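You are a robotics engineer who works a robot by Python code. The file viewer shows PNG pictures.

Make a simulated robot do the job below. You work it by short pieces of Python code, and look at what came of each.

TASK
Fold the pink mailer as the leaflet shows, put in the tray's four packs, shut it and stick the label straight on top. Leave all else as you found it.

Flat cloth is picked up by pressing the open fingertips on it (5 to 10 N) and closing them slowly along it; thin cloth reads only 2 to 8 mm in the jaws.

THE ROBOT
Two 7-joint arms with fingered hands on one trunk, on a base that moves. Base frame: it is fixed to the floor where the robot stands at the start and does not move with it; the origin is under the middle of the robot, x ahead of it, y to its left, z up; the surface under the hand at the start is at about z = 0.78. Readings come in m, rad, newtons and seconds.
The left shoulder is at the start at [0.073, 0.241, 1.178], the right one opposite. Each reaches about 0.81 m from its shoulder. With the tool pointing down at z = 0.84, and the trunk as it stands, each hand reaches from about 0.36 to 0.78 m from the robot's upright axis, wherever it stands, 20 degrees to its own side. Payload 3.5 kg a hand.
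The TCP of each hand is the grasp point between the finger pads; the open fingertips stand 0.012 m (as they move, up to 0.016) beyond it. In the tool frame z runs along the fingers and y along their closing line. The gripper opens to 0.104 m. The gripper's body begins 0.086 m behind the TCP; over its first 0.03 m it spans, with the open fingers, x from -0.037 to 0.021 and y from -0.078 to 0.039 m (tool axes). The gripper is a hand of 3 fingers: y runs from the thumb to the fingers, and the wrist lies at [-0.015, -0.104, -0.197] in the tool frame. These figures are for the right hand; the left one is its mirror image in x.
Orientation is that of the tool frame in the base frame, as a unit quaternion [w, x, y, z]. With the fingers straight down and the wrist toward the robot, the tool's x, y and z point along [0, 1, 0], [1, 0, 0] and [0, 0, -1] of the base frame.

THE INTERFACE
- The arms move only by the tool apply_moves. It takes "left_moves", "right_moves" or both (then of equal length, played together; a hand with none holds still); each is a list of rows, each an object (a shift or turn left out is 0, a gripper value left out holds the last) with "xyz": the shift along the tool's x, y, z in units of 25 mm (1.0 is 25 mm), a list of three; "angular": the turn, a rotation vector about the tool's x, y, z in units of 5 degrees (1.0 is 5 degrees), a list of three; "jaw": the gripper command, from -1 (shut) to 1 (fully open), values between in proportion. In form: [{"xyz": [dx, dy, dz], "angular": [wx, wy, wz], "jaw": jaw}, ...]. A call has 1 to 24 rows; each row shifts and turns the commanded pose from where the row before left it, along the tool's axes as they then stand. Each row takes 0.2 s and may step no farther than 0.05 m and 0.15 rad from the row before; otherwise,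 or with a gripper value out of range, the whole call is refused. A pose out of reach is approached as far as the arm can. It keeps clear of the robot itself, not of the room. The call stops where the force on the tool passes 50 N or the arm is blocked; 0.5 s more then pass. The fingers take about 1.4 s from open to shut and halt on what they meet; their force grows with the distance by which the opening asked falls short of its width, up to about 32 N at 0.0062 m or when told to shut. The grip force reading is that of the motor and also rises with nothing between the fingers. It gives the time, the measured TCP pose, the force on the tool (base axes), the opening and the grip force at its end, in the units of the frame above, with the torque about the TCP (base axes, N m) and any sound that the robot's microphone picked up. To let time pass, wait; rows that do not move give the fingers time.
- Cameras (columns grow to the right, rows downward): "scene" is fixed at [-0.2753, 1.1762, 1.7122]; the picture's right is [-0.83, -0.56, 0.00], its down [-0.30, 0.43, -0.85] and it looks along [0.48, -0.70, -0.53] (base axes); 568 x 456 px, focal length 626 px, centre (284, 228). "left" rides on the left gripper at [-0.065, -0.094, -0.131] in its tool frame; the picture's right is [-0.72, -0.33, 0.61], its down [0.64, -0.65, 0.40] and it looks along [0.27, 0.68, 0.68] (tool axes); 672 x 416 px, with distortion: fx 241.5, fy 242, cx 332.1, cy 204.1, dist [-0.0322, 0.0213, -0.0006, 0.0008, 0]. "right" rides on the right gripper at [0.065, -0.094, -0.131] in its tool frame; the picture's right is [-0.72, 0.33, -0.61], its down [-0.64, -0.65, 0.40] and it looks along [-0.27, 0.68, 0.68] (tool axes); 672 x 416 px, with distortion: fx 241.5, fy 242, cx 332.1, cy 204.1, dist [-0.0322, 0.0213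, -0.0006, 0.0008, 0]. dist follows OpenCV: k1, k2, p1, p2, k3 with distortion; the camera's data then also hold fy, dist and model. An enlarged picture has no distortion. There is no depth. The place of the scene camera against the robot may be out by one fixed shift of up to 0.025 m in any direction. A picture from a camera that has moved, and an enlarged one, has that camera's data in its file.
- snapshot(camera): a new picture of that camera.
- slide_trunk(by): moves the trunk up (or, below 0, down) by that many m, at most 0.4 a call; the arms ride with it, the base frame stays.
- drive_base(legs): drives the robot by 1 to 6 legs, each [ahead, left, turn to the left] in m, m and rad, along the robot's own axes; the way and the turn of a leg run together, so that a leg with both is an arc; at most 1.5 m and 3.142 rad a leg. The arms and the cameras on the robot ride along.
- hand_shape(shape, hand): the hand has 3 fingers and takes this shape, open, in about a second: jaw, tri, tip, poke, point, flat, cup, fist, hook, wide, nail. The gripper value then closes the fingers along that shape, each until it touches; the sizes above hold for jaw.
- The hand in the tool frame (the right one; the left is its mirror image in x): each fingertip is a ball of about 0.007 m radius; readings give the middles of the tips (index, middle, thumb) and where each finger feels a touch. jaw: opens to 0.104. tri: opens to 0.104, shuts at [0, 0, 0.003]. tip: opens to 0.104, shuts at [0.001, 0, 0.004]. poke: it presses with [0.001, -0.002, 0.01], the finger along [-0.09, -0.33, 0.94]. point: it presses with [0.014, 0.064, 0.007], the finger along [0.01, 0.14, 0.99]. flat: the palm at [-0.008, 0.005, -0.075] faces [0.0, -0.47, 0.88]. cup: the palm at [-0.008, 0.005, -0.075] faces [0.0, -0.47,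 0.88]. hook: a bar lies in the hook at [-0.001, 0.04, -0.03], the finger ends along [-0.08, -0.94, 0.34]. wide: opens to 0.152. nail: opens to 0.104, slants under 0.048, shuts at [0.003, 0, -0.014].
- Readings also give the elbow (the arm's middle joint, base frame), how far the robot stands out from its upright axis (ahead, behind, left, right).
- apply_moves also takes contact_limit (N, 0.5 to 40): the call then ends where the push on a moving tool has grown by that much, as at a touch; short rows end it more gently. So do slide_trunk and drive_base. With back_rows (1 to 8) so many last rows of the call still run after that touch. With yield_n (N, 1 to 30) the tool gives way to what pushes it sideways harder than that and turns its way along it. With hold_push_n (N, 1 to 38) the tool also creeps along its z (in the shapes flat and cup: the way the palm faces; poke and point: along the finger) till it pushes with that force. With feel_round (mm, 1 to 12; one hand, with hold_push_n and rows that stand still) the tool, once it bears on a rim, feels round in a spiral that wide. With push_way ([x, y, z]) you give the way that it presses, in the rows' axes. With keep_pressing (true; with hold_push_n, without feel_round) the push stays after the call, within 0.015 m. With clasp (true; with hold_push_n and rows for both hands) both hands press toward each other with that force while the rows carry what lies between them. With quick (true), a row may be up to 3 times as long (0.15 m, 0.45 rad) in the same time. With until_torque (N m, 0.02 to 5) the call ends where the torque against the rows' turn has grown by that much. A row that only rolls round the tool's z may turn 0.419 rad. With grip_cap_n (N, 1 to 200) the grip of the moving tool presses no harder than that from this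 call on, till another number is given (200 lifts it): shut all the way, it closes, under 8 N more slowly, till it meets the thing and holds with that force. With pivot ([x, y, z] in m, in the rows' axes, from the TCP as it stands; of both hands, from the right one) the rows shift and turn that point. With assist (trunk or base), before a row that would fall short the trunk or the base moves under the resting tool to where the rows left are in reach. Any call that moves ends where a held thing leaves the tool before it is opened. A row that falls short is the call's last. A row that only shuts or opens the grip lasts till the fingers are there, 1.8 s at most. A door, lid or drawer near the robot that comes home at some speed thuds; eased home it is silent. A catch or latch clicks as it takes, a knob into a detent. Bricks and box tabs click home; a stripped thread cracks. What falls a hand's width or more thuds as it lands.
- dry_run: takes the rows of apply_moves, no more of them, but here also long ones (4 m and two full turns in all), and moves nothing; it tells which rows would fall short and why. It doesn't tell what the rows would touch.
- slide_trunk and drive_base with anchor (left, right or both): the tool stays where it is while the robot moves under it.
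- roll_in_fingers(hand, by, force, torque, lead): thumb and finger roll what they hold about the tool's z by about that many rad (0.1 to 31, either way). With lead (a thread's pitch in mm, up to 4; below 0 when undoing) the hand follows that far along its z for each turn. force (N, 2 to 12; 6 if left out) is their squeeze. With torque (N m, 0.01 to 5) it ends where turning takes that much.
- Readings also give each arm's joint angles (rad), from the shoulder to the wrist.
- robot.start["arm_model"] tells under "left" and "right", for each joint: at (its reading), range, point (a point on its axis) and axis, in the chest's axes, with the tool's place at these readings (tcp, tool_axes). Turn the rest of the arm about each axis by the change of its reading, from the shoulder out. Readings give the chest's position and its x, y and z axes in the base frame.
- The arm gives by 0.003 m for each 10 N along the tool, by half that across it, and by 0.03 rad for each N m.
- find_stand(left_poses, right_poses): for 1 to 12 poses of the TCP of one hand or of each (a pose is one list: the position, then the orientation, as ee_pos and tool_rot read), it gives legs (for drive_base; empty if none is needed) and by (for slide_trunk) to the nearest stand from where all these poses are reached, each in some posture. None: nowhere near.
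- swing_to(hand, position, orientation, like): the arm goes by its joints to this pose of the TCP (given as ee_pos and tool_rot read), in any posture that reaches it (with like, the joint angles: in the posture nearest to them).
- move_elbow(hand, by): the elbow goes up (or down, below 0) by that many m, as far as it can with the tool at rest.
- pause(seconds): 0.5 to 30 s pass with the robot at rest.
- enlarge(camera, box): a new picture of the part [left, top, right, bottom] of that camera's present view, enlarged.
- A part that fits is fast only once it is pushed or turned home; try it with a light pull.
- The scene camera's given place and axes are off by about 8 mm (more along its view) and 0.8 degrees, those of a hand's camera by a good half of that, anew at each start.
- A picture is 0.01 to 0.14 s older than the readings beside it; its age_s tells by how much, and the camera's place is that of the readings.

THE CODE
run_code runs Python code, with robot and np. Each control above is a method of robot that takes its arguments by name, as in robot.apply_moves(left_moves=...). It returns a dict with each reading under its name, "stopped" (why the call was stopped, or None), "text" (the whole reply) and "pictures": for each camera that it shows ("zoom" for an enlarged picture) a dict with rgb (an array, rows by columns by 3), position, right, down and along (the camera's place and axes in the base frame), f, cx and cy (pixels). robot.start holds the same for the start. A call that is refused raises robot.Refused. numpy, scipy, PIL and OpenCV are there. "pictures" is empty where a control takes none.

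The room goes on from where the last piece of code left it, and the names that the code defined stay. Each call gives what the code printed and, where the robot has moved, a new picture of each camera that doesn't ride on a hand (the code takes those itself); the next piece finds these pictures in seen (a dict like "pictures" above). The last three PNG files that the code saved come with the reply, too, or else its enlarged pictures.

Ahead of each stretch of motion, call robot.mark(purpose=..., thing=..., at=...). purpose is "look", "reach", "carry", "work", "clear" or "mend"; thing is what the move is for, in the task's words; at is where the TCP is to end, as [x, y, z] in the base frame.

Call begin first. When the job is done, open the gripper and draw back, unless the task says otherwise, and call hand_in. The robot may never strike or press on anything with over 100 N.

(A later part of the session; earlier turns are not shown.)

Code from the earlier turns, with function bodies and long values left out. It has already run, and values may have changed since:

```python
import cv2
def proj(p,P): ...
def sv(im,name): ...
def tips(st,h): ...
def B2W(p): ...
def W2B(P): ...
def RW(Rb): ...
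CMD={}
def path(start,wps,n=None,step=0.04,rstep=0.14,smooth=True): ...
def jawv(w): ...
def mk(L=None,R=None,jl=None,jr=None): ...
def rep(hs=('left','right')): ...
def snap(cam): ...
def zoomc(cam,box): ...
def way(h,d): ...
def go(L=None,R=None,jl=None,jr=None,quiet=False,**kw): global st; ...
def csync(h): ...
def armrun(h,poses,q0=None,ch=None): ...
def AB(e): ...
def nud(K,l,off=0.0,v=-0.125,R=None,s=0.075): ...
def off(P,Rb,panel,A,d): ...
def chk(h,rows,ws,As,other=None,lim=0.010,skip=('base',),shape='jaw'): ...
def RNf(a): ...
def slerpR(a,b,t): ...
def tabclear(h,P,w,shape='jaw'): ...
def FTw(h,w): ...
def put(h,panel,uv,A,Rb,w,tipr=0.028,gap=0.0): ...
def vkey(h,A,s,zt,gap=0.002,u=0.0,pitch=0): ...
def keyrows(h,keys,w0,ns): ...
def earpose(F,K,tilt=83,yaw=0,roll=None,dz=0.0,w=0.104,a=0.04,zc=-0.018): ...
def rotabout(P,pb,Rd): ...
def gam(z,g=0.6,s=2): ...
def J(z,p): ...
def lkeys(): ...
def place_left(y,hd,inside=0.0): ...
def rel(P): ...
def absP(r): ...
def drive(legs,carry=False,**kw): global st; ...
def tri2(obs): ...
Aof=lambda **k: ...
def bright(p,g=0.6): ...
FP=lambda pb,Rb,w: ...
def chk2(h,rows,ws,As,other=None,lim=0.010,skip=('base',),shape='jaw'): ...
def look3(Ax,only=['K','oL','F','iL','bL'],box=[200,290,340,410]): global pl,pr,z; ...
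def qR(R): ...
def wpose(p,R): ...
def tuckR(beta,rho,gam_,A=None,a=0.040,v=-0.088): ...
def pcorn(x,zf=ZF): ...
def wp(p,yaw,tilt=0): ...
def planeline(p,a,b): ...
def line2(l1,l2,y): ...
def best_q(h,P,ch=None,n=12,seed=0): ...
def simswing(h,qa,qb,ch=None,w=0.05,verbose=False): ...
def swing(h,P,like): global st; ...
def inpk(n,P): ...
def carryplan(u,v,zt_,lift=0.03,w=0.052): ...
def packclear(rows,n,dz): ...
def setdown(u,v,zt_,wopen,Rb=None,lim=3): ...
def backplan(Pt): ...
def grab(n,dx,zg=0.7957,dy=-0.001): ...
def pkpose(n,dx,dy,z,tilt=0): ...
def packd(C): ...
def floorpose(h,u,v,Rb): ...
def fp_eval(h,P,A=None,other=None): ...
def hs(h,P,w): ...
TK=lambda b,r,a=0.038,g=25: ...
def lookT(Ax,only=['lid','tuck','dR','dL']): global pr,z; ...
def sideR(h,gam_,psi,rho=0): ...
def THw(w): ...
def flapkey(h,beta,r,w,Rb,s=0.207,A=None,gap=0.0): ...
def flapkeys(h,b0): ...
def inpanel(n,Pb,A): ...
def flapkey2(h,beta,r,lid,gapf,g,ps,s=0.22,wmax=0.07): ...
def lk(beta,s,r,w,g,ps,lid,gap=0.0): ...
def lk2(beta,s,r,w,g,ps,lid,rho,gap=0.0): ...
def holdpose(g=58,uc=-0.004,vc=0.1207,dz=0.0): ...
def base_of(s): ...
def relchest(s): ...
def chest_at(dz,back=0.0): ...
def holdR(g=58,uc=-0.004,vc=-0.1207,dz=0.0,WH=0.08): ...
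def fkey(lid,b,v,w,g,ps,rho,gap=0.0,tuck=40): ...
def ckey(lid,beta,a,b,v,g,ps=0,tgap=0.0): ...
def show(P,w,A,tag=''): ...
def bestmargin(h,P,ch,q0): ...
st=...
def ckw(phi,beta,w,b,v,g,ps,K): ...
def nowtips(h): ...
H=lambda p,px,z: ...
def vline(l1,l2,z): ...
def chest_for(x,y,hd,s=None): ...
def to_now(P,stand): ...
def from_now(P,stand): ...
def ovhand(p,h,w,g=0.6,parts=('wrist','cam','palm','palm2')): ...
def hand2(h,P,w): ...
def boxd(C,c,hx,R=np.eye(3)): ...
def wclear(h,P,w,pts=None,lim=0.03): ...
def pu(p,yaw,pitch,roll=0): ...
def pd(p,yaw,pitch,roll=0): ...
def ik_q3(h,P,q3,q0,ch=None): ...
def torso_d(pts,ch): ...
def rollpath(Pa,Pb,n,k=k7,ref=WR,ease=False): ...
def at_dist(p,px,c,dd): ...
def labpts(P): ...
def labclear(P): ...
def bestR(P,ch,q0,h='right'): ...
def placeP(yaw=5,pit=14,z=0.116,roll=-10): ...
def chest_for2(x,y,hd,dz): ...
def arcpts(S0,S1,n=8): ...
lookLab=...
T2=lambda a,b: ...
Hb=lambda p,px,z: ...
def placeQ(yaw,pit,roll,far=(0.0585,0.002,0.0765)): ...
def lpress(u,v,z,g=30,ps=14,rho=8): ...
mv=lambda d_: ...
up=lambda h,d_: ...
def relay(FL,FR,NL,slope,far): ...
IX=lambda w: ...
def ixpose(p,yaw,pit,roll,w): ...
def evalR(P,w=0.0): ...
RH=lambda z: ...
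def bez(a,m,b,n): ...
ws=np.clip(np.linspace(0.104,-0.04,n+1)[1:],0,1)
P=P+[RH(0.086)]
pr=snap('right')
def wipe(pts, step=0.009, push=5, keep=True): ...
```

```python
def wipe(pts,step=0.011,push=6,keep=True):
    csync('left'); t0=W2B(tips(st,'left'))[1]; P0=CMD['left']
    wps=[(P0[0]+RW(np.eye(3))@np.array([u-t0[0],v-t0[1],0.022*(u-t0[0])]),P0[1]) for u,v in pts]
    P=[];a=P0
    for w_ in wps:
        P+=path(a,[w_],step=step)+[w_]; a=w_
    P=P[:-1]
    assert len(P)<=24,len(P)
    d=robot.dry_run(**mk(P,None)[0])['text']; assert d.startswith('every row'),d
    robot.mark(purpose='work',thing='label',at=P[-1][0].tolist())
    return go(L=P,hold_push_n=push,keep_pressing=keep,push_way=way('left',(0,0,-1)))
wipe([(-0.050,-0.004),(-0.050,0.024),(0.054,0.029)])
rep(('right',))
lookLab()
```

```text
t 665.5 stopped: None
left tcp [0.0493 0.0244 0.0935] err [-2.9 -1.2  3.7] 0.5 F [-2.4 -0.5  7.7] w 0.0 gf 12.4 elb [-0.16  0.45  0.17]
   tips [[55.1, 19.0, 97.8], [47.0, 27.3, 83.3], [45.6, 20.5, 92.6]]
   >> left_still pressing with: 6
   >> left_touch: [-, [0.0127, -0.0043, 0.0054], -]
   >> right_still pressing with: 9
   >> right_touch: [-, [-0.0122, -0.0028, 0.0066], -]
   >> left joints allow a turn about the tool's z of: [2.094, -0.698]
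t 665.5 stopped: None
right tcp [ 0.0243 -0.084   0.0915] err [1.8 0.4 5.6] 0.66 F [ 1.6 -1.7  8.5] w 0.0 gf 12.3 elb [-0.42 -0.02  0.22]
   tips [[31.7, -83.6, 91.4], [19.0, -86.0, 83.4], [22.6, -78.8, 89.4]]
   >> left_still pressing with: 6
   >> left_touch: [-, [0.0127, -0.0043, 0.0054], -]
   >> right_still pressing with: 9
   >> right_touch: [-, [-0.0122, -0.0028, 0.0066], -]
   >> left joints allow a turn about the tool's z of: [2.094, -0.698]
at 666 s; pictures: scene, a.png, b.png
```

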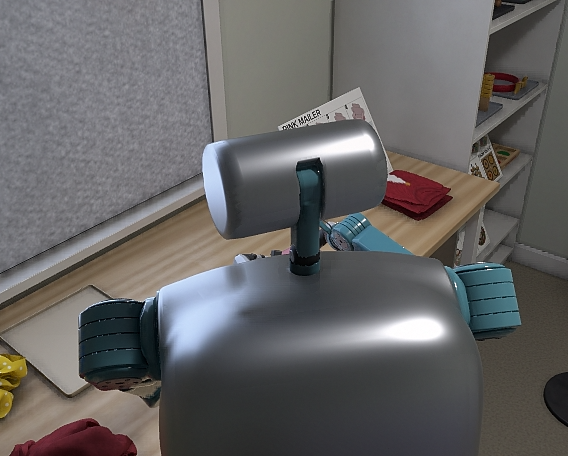

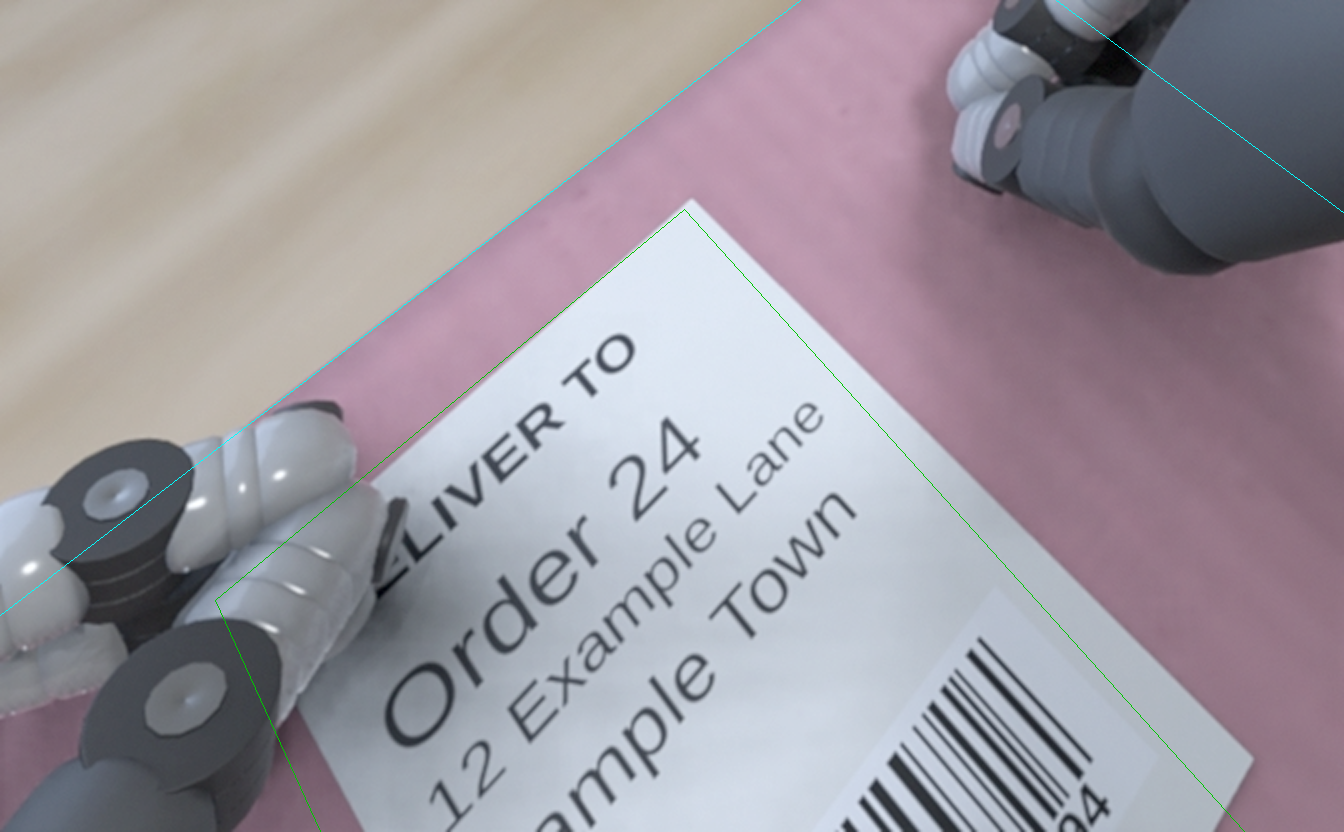

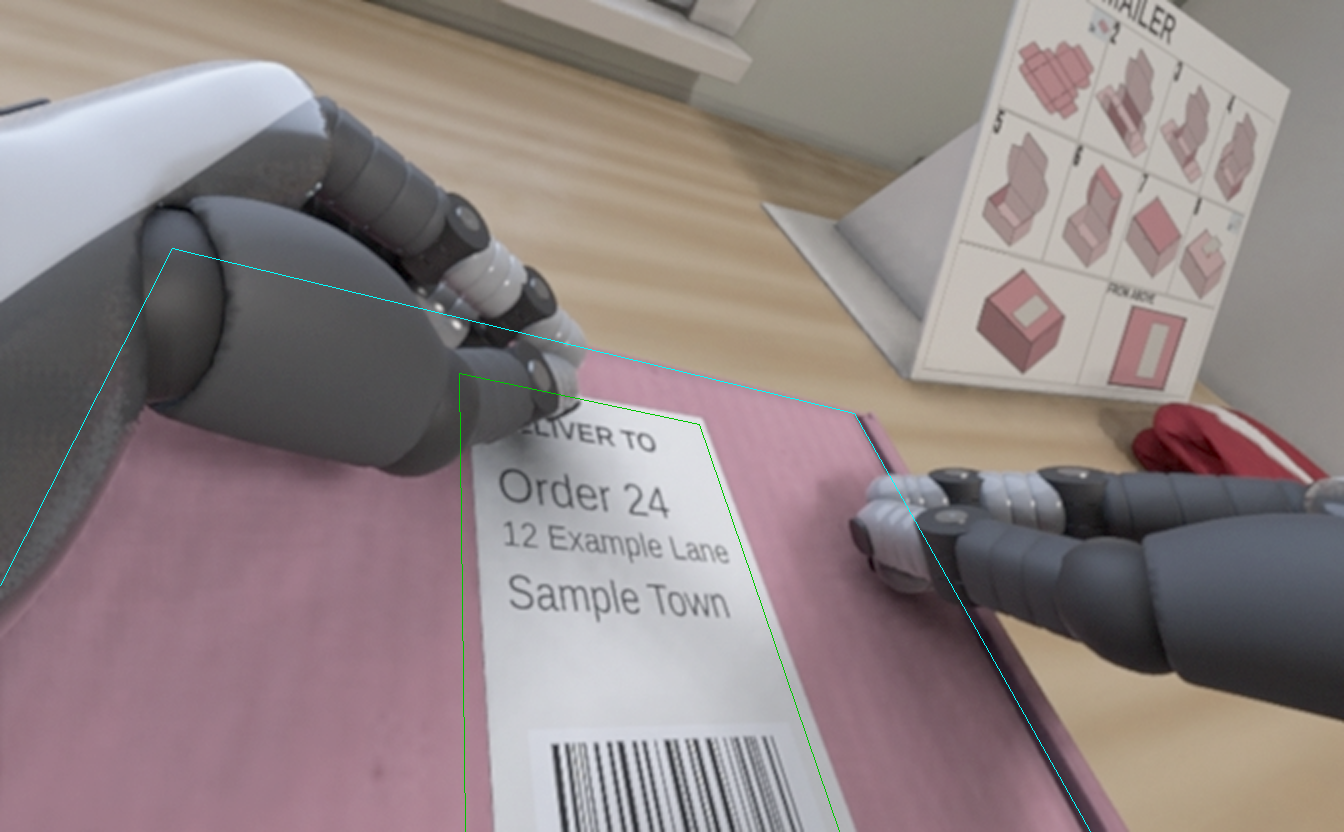

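```python
wipe([(0.050,0.028),(0.049,-0.035),(-0.056,-0.038),(-0.053,-0.012)],keep=False)
rep(('right',))
lookLab()
```

```text
t 670.5 stopped: None
left tcp [-0.0492 -0.0141  0.09  ] err [-0.8 -0.5  4.6] 0.29 F [-0.5 -1.8  5.3] w 0.0 gf 11.9 elb [-0.22  0.42  0.16]
   tips [[-43.3, -19.5, 94.3], [-50.4, -11.3, 79.4], [-51.0, -17.0, 89.2]]
   >> right_still pressing with: 9
   >> right_touch: [-, [-0.0116, -0.0032, 0.0069], -]
   >> left joints allow a turn about the tool's z of: [6.283, -0.175]
t 670.5 stopped: None
right tcp [ 0.0244 -0.0842  0.0913] err [2.  0.3 5.4] 0.66 F [ 0.4 -1.2  9.7] w 0.0 gf 12.0 elb [-0.42 -0.02  0.22]
   tips [[31.8, -83.8, 91.2], [19.2, -86.2, 83.2], [22.8, -79.0, 89.2]]
   >> right_still pressing with: 9
   >> right_touch: [-, [-0.0116, -0.0032, 0.0069], -]
   >> left joints allow a turn about the tool's z of: [6.283, -0.175]
at 670 s; pictures: scene, a.png, b.png
```

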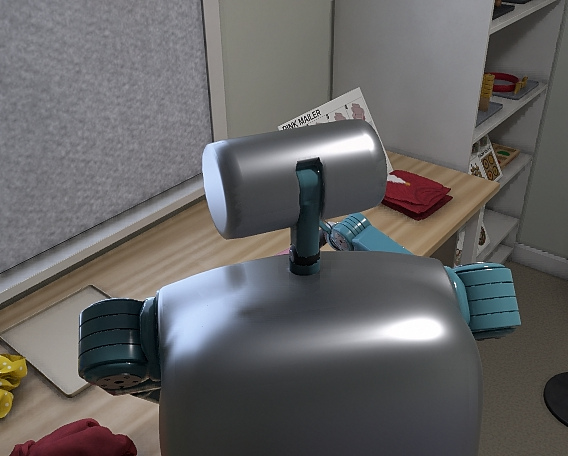

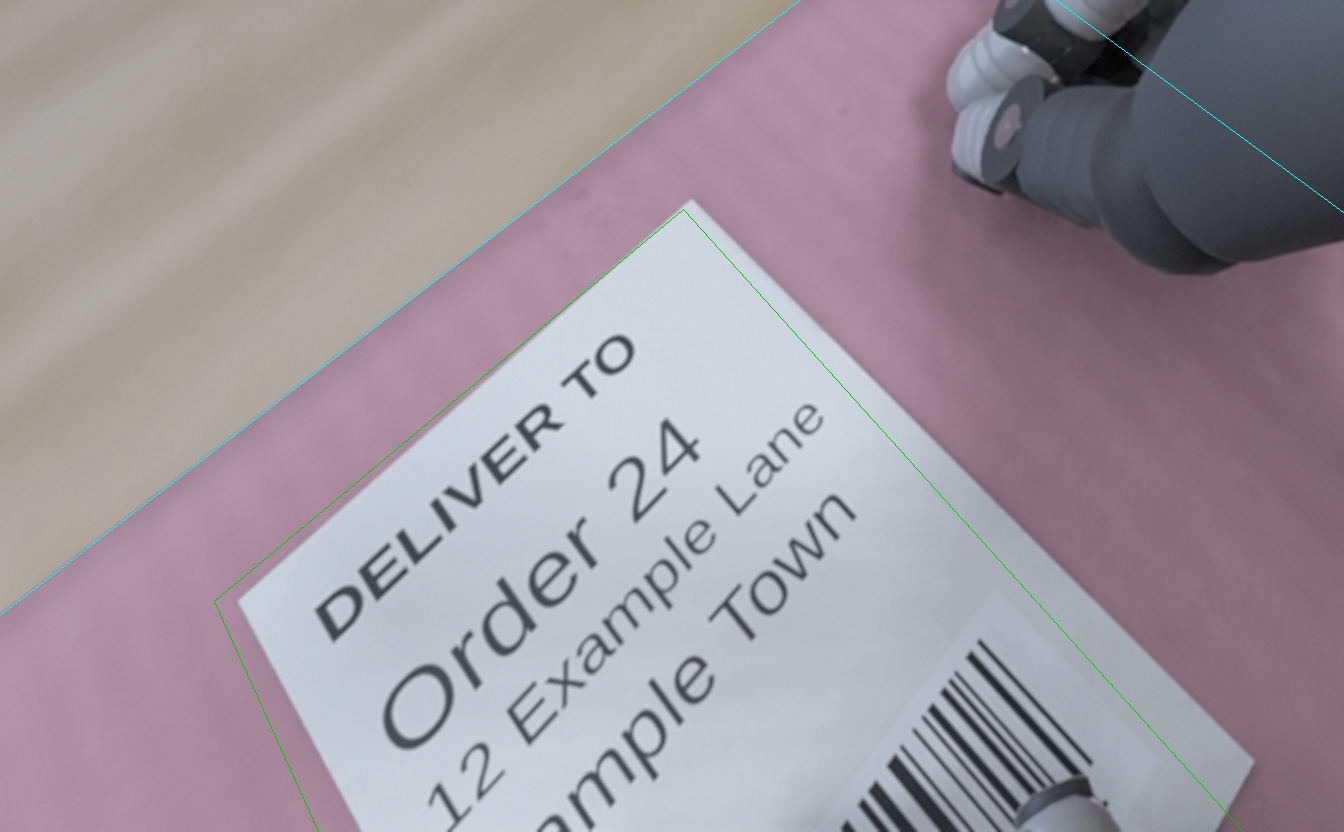

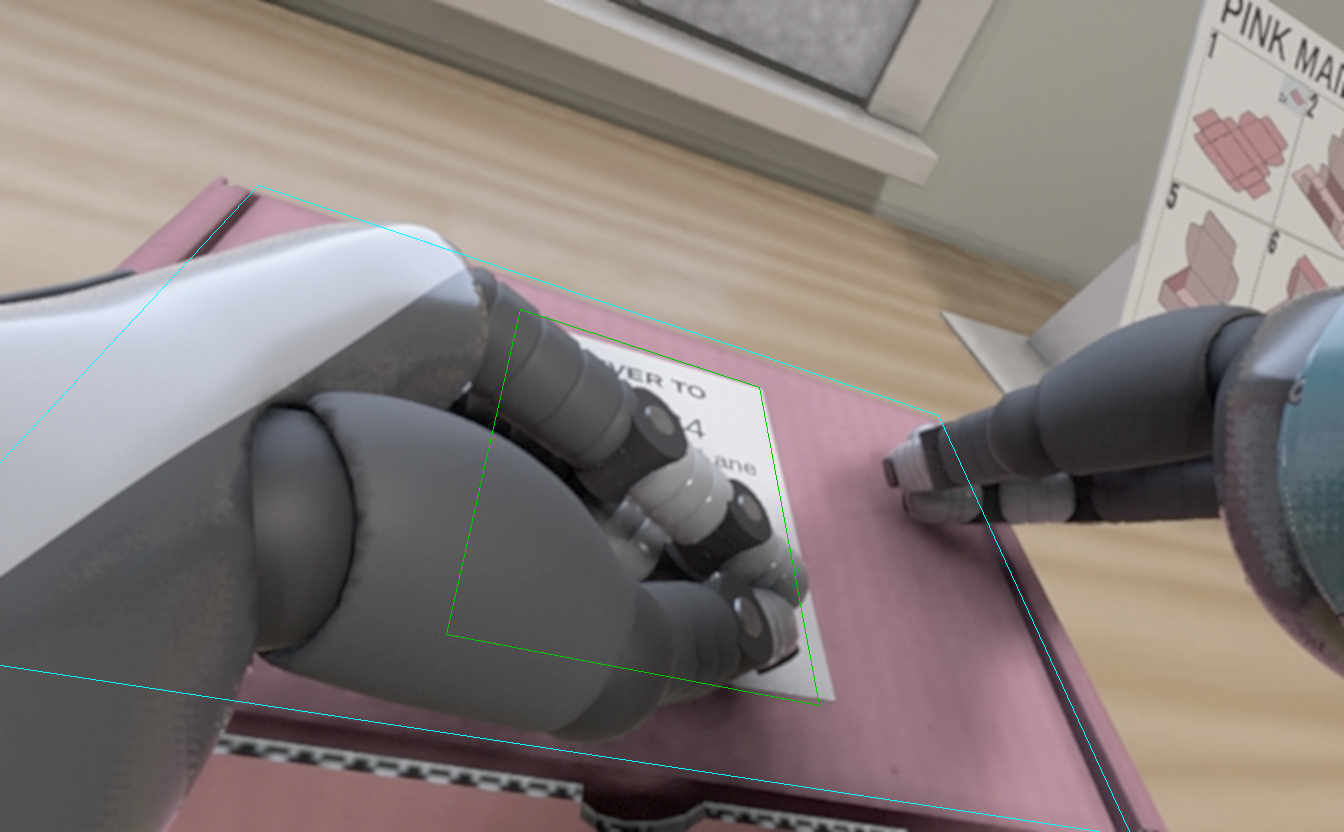

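```python
cs={'fR':(0.0594,-0.0397,0.0765),'fL':(0.057,0.035,0.0765),'nR':(-0.0535,-0.0444,0.0745),'nL':(-0.056,0.031,0.0745)}
pr=snap('right'); pl=snap('left')
ims=[]
for cam,p_,k in (('right',pr,'fR'),('right',pr,'fL'),('right',pr,'nR'),('left',pl,'nR')):
    uv=proj(p_,B2W(np.array(cs[k]))); y1=min(416,int(uv[1]+30))
    z=zoomc(cam,[int(uv[0]-48),y1-60,int(uv[0]+48),y1]); ims.append(gam(z,0.7,1))
print([i.shape for i in ims])
sv(np.vstack([np.hstack(ims[:2]),np.hstack(ims[2:])]),'a.png')
sv(gam(pl,0.7,2),'b.png')
```

```text
[(416, 672, 3), (416, 672, 3), (416, 672, 3), (416, 672, 3)]
at 670 s; pictures: a.png, b.png
```

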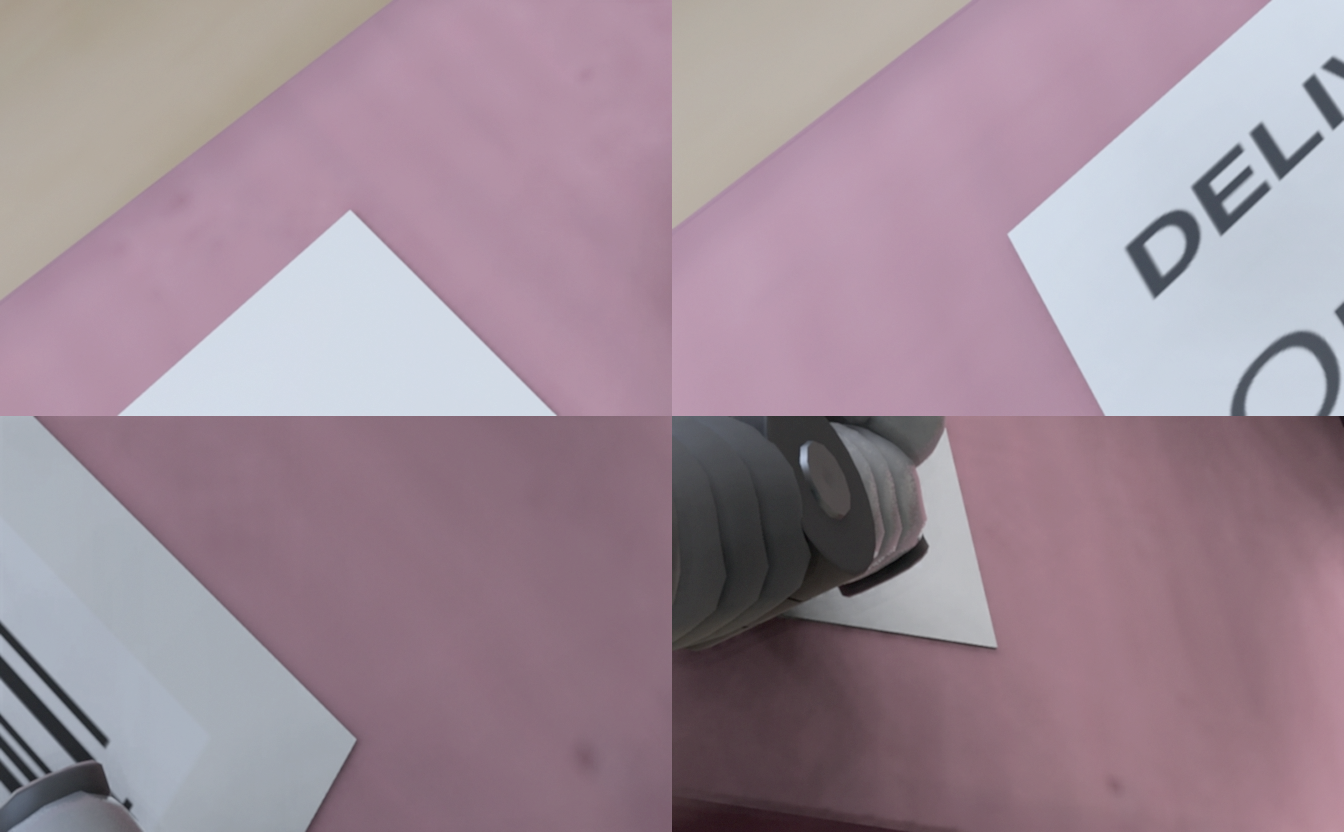

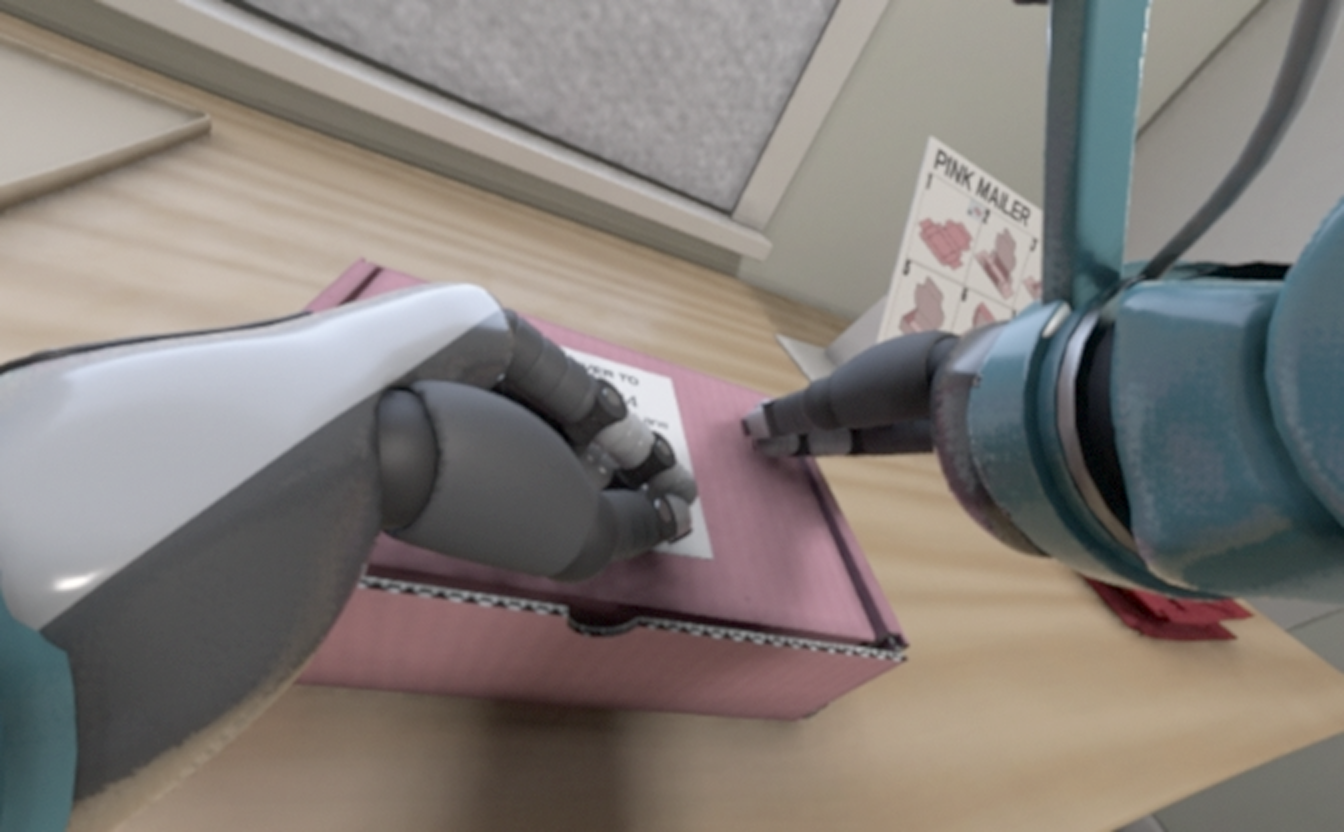

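```python
csync('left'); csync('right')
Wd=lambda d: RW(np.eye(3))@np.array(d,float)
def retreat(h,d1,d2,n=12):
    a=CMD[h]; out=[]
    c=a[0]+Wd(d1); b=a[0]+Wd(d2)
    for t in np.linspace(0,1,n+1)[1:]:
        s=t*t*(3-2*t)*0.5+t*0.5
        out.append(((1-s)**2*a[0]+2*s*(1-s)*c+s*s*b,a[1]))
    return out
PL=retreat('left',(0,0.005,0.08),(-0.045,0.12,0.125))
PR=retreat('right',(0,-0.002,0.08),(-0.115,-0.015,0.13))
ws=np.clip(np.linspace(-0.045,0.135,13)[1:],0,0.104)
for pl_,pr_,w,al,ar in zip(PL,PR,ws,armrun('left',PL),armrun('right',PR)):
    Cl,rl,Nl=hand2('left',pl_,w); Cr,rr,Nr=hand2('right',pr_,w)
    D=np.linalg.norm(Cl[:,None]-Cr[None],axis=-1)-rl[:,None]-rr[None]
    zz=[]
    for C,r in((Cl,rl),(Cr,rr)):
        Cb=W2B(C); m=(np.abs(Cb[:,1])<0.127+r)&(Cb[:,0]>-0.088-r)&(Cb[:,0]<0.085+r); zz.append((Cb[:,2]-r-0.077)[m].min() if m.any() else 1)
    print(np.round(W2B(pl_[0])*1000),np.round(W2B(pr_[0])*1000),round(w,3),'lid',np.round(np.array(zz)*1000),'hands',round(D.min()*1000),round(al['m'],2),round(ar['m'],2),round(al['ep'],4),round(ar['ep'],4))
print(robot.dry_run(**mk(PL,PR)[0])['text'][:300])
```

```text
[-49. -13.  94.] [ 22. -85.  92.] 0.0 lid [-2. -3.] hands 49 0.24 0.73 0.0 0.0
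[-49. -11. 104.] [ 20. -85. 103.] 0.0 lid [9. 8.] hands 50 0.25 0.74 0.0 0.0
[-50.  -7. 117.] [ 17. -86. 115.] 0.0 lid [21. 21.] hands 53 0.26 0.75 0.0 0.0
[-53.  -1. 130.] [ 12. -87. 129.] 0.015 lid [34. 34.] hands 55 0.27 0.78 0.0 0.0
[-56.   7. 144.] [  4. -88. 143.] 0.03 lid [48. 47.] hands 58 0.29 0.81 0.0 0.0
[-60.  19. 157.] [ -7. -89. 157.] 0.045 lid [61. 60.] hands 66 0.31 0.84 0.0 0.0
[-65.  32. 170.] [-20. -91. 170.] 0.06 lid [74. 73.] hands 77 0.34 0.87 0.0 0.0
[-71.  48. 181.] [-35. -93. 182.] 0.075 lid [85. 96.] hands 88 0.34 0.83 0.0 0.0
[-77.  64. 191.] [-51. -95. 193.] 0.09 lid [ 95. 110.] hands 96 0.34 0.8 0.0 0.0
[-83.  80. 199.] [-67. -96. 202.] 0.104 lid [104. 119.] hands 102 0.33 0.74 0.0 0.0
[-89.  95. 206.] [-81. -98. 209.] 0.104 lid [ 110. 1000.] hands 114 0.33 0.69 0.0 0.0
[-94. 106. 211.] [-93. -99. 214.] 0.104 lid [ 115. 1000.] hands 124 0.34 0.64 0.0 0.0
every row is in reach
left fingertips at the last pose, as now bent (base frame): [[0.333, 0.299, 0.995], [0.329, 0.308, 0.98], [0.326, 0.304, 0.99]]
right fingertips at the last pose, as now bent (base frame): [[0.286, 0.105, 0.995], [0.273, 0.106, 0.986], [0.279, 0.112, 0.993]]
at 670 s; pictures: scene
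```

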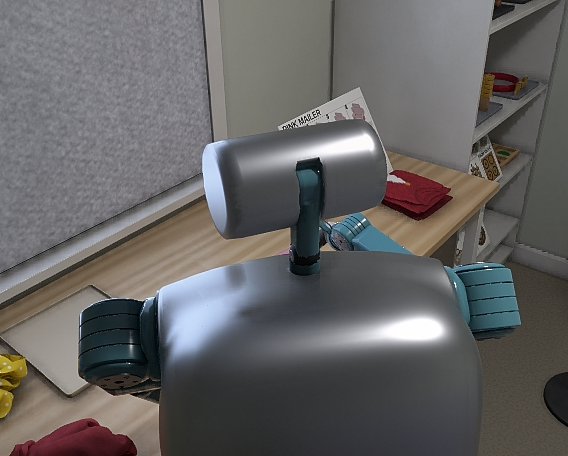

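```python
robot.mark(purpose='clear',thing='pink mailer',at=PL[-1][0].tolist())
jj=[jawv(w) if w>0 else -1 for w in ws]
go(L=PL,R=PR,jl=jj,jr=jj)
pl=snap('left'); pr=snap('right')
sv(gam(pl,0.7,2),'b.png'); sv(gam(pr,0.7,2),'a.png')
```

```text
t 673.4 stopped: None
left tcp [-0.0934  0.1063  0.2112] err [0.2 0.2 0.5] 0.06 F [-0.4  0.5 -0.6] w 0.097 gf 0.1 elb [-0.15  0.5   0.16]
   tips [[-39.9, 114.1, 214.8], [-37.5, 120.5, 200.0], [-149.2, 90.5, 210.3]]
right tcp [-0.092  -0.0995  0.2145] err [ 1.  -0.1  0.4] 0.24 F [ 0.   1.1 -0.1] w 0.0958 gf 0.0 elb [-0.52 -0.09  0.24]
   tips [[-63.9, -148.5, 212.9], [-73.9, -154.8, 199.9], [-113.9, -45.3, 217.6]]
   >> left joints allow a turn about the tool's z of: [4.189, -0.873]
   >> right joints allow a turn about the tool's z of: [2.269, -0.873]
at 675 s; pictures: scene, b.png, a.png
```

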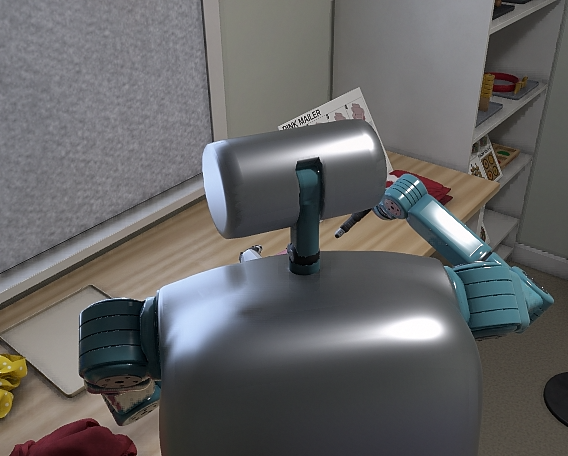

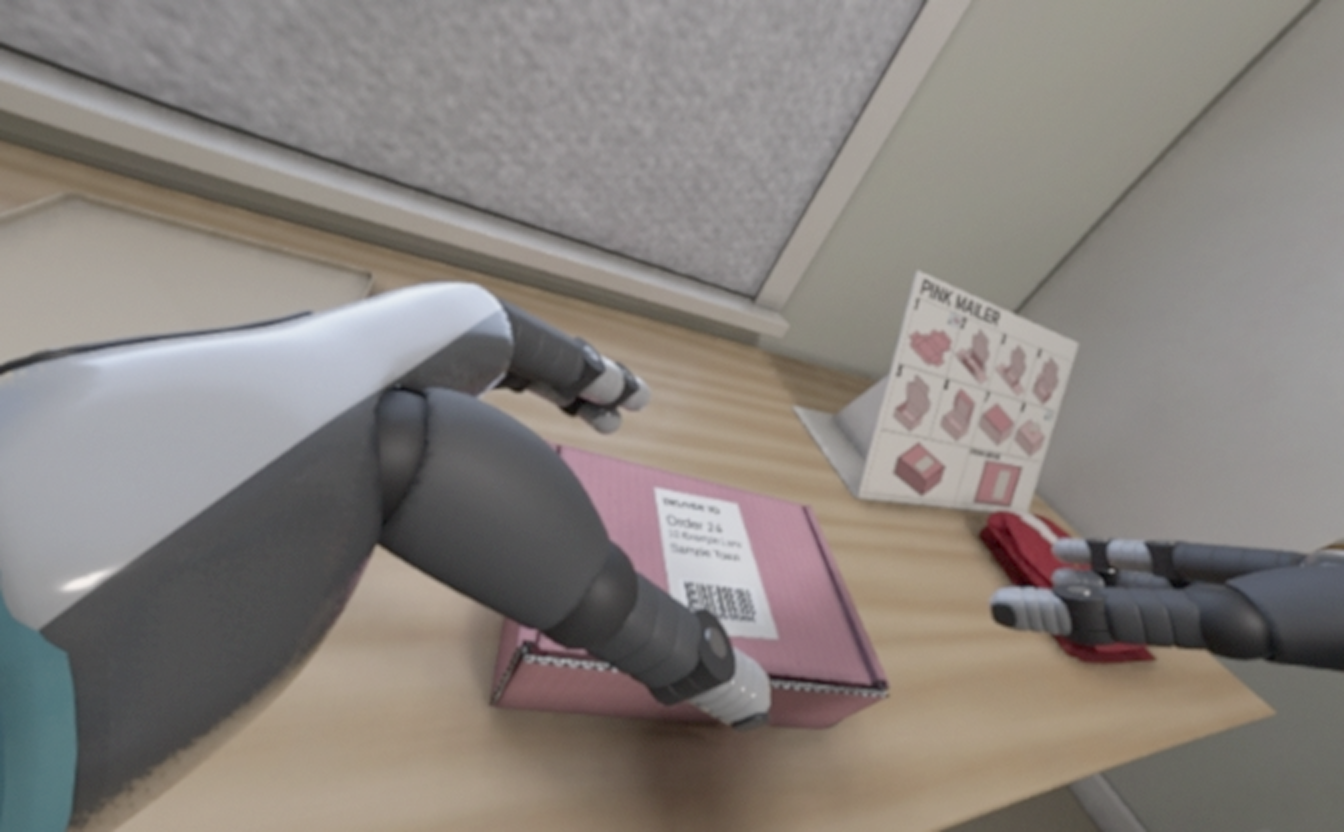

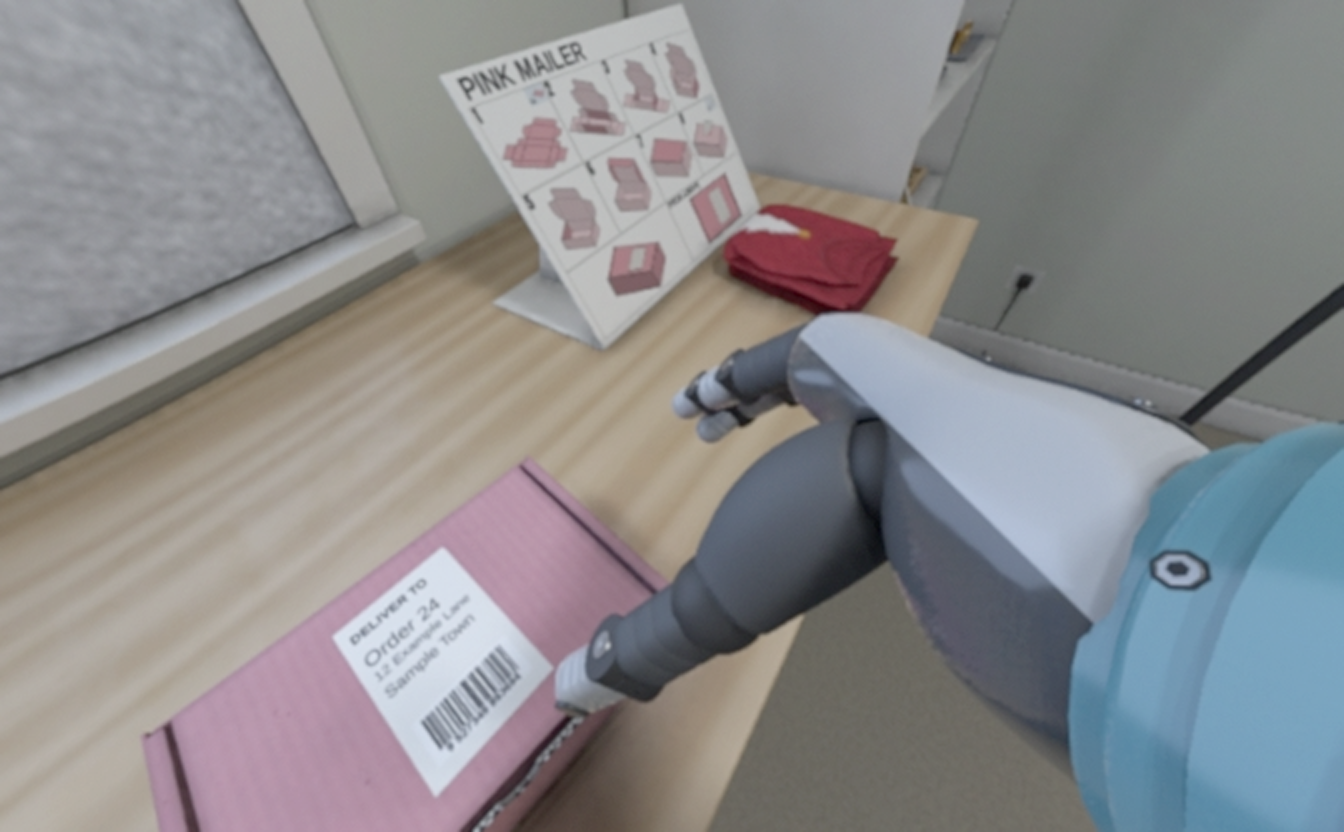

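```python
st=robot.pause(seconds=3)
ZR_=zoomc('right',[60,215,370,416]); ZL_=zoomc('left',[230,210,460,375])
sv(gam(ZR_,0.7,2),'a.png'); sv(gam(ZL_,0.7,2),'b.png')
zl=zoomc('left',[420,130,550,262]); sv(gam(zl,0.8,2),'c.png')
```

```text
at 684 s; pictures: scene, a.png, b.png, c.png
```

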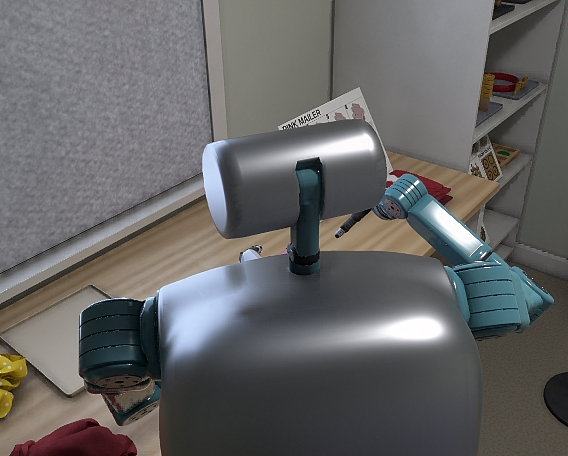

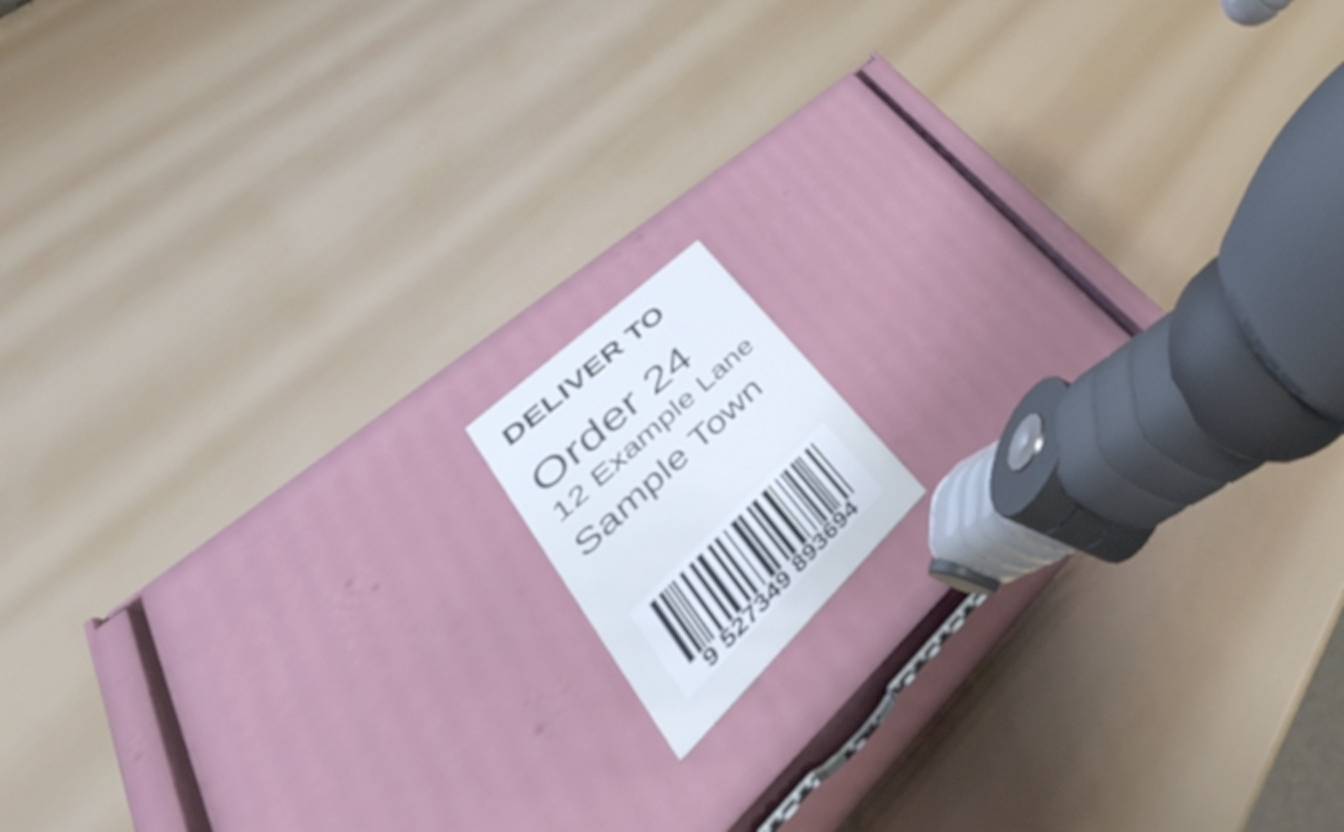

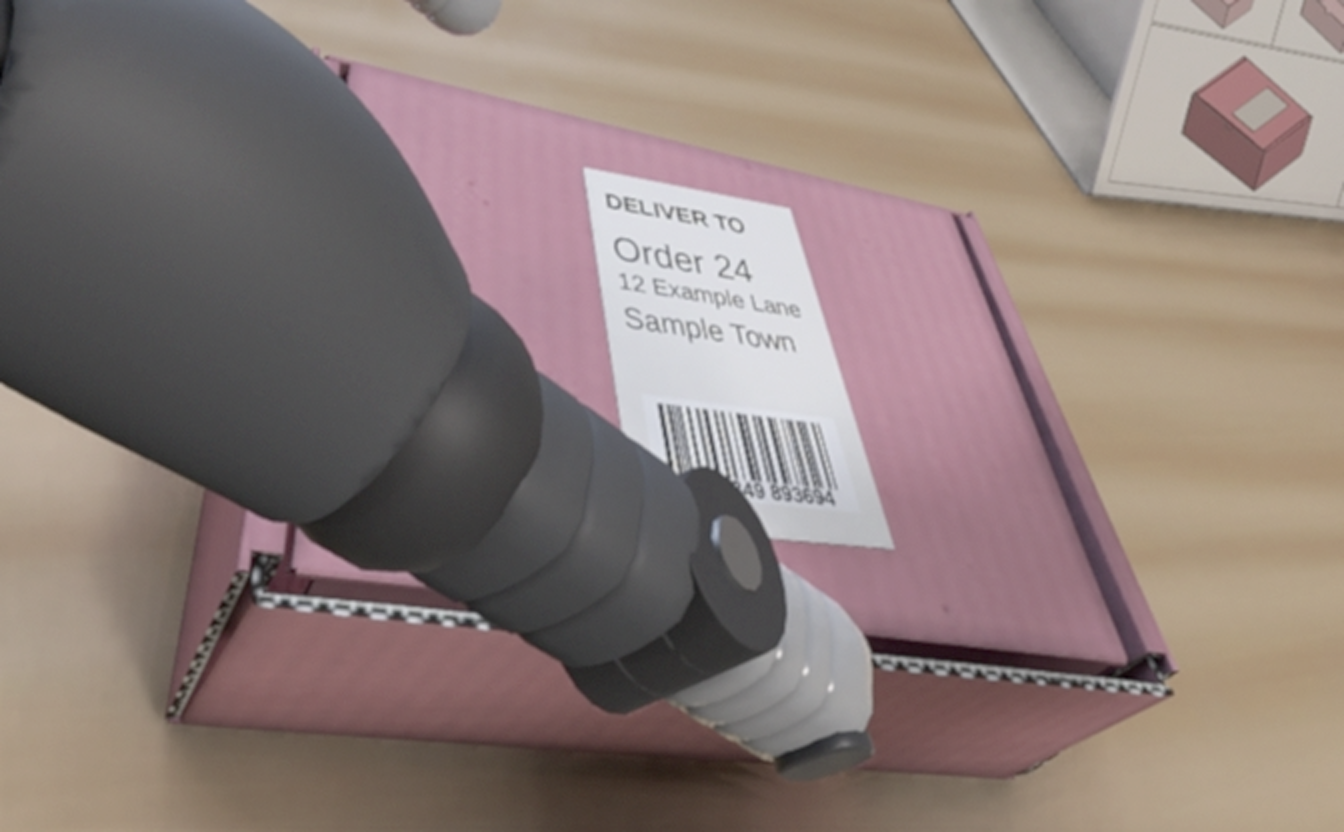

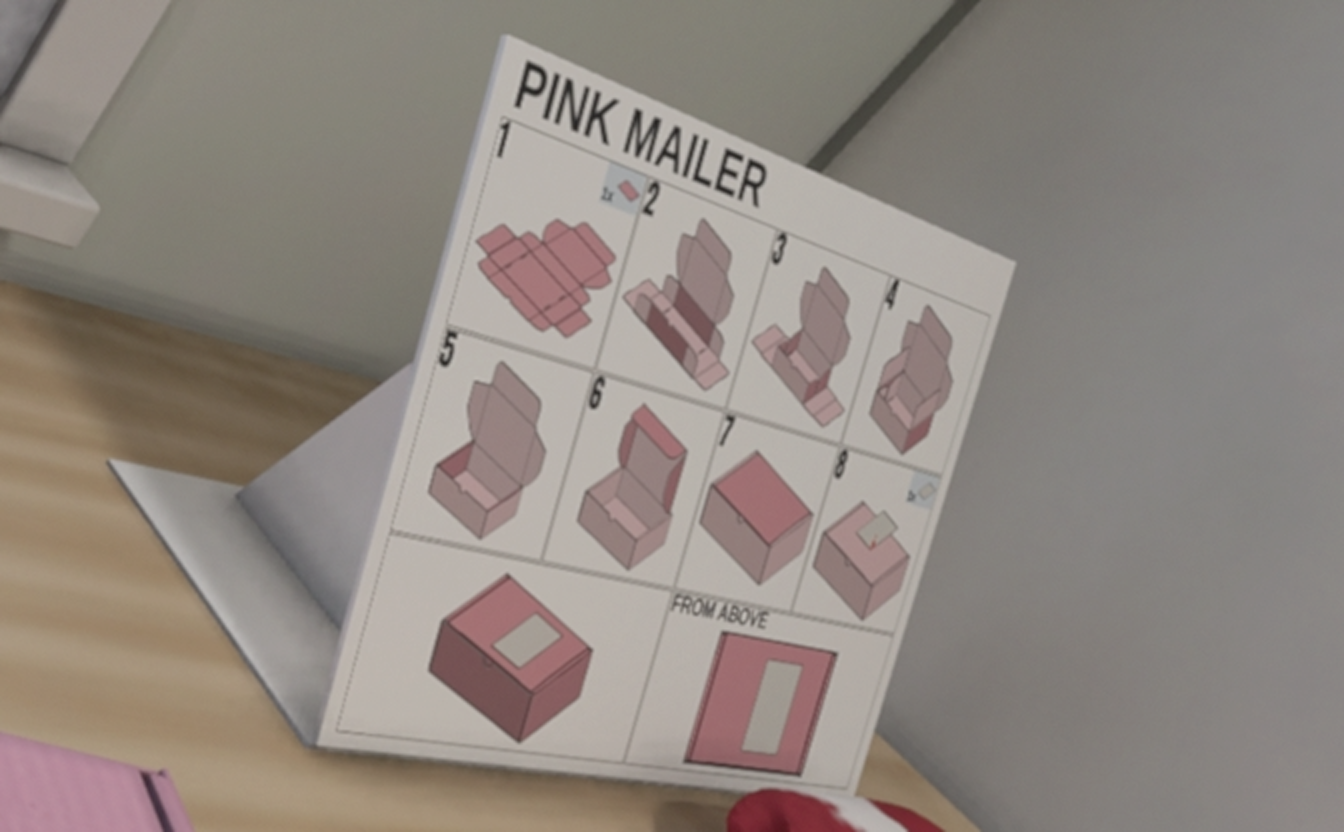

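```python
H=cv2.getPerspectiveTransform(np.float32([(724,631),(837,653),(801,776),(685,761)]),np.float32([(0.082,0.127),(0.082,-0.127),(-0.082,-0.127),(-0.082,0.127)]))
q=cv2.perspectiveTransform(np.float32([[(768,659),(802,665),(777,754),(743,750)]]),H)[0]; print('leaflet label',np.round(q,3),q.mean(0))
print('fL',T2((466,429),(583,168)),'fR',T2((698,239),(791,208)),'nR',T2((925,489),(893,548)))
print('lid fR',T2((856,72),(951,214)),'lid fL',T2((143,596),(349,63)))
C=[Hb(ZR_,p,z) for p,z in (((466,429),0.0765),((698,239),0.0765),((925,489),0.0745),((682,760),0.0745))]
print(np.array(C),np.mean(C,0))
E=[Hb(ZR_,p,0.0765) for p in ((143,596),(856,72))]; print(E)
ang=lambda d: np.degrees(np.arctan2(d[1],d[0]))
print('long edges',ang(C[0]-C[3]),ang(C[1]-C[2]),'short',ang(C[0]-C[1])-90,ang(C[3]-C[2])-90,'lid back',ang(E[0]-E[1])-90)
zr=zoomc('right',[330,80,400,130]); sv(gam(zr,0.8,2),'a.png')
```

```text
leaflet label [[ 0.058  0.019]
 [ 0.058 -0.057]
 [-0.058 -0.06 ]
 [-0.059  0.015]] [-0.0002 -0.0207]
fL (array([0.0537, 0.0371, 0.077 ]), [0.5, 0.5]) fR (array([ 0.0565, -0.0386,  0.078 ]), [0.6, 0.6]) nR (array([-0.0558, -0.0425,  0.0743]), [0.5, 0.5])
lid fR (array([ 0.0752, -0.1132,  0.0758]), [0.9, 0.9]) lid fL (array([0.0762, 0.1127, 0.0756]), [0.7, 0.7])
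[[ 0.0535  0.037   0.0765]
 [ 0.0569 -0.0388  0.0765]
 [-0.0564 -0.0427  0.0745]
 [-0.06    0.0326  0.0745]] [-0.0015 -0.003   0.0755]
[array([0.0747, 0.1117, 0.0765]), array([ 0.0736, -0.1131,  0.0765])]
long edges 2.220046290603779 1.9714505612563396 short 2.568273888512252 2.7371563050606795 lid back -0.2803596728194009
at 686 s; pictures: a.png
```

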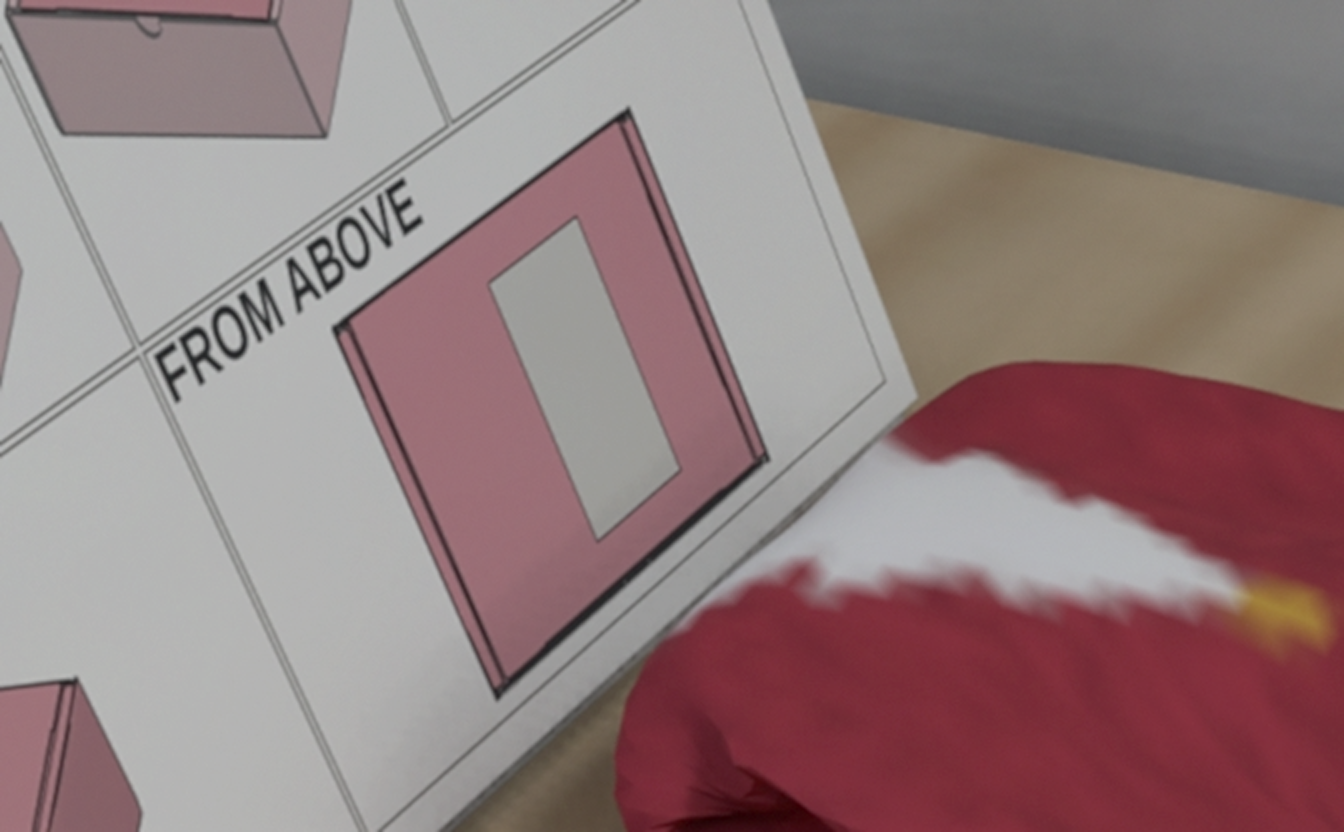

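Request:
hand_in()

```text
Handed in.
```

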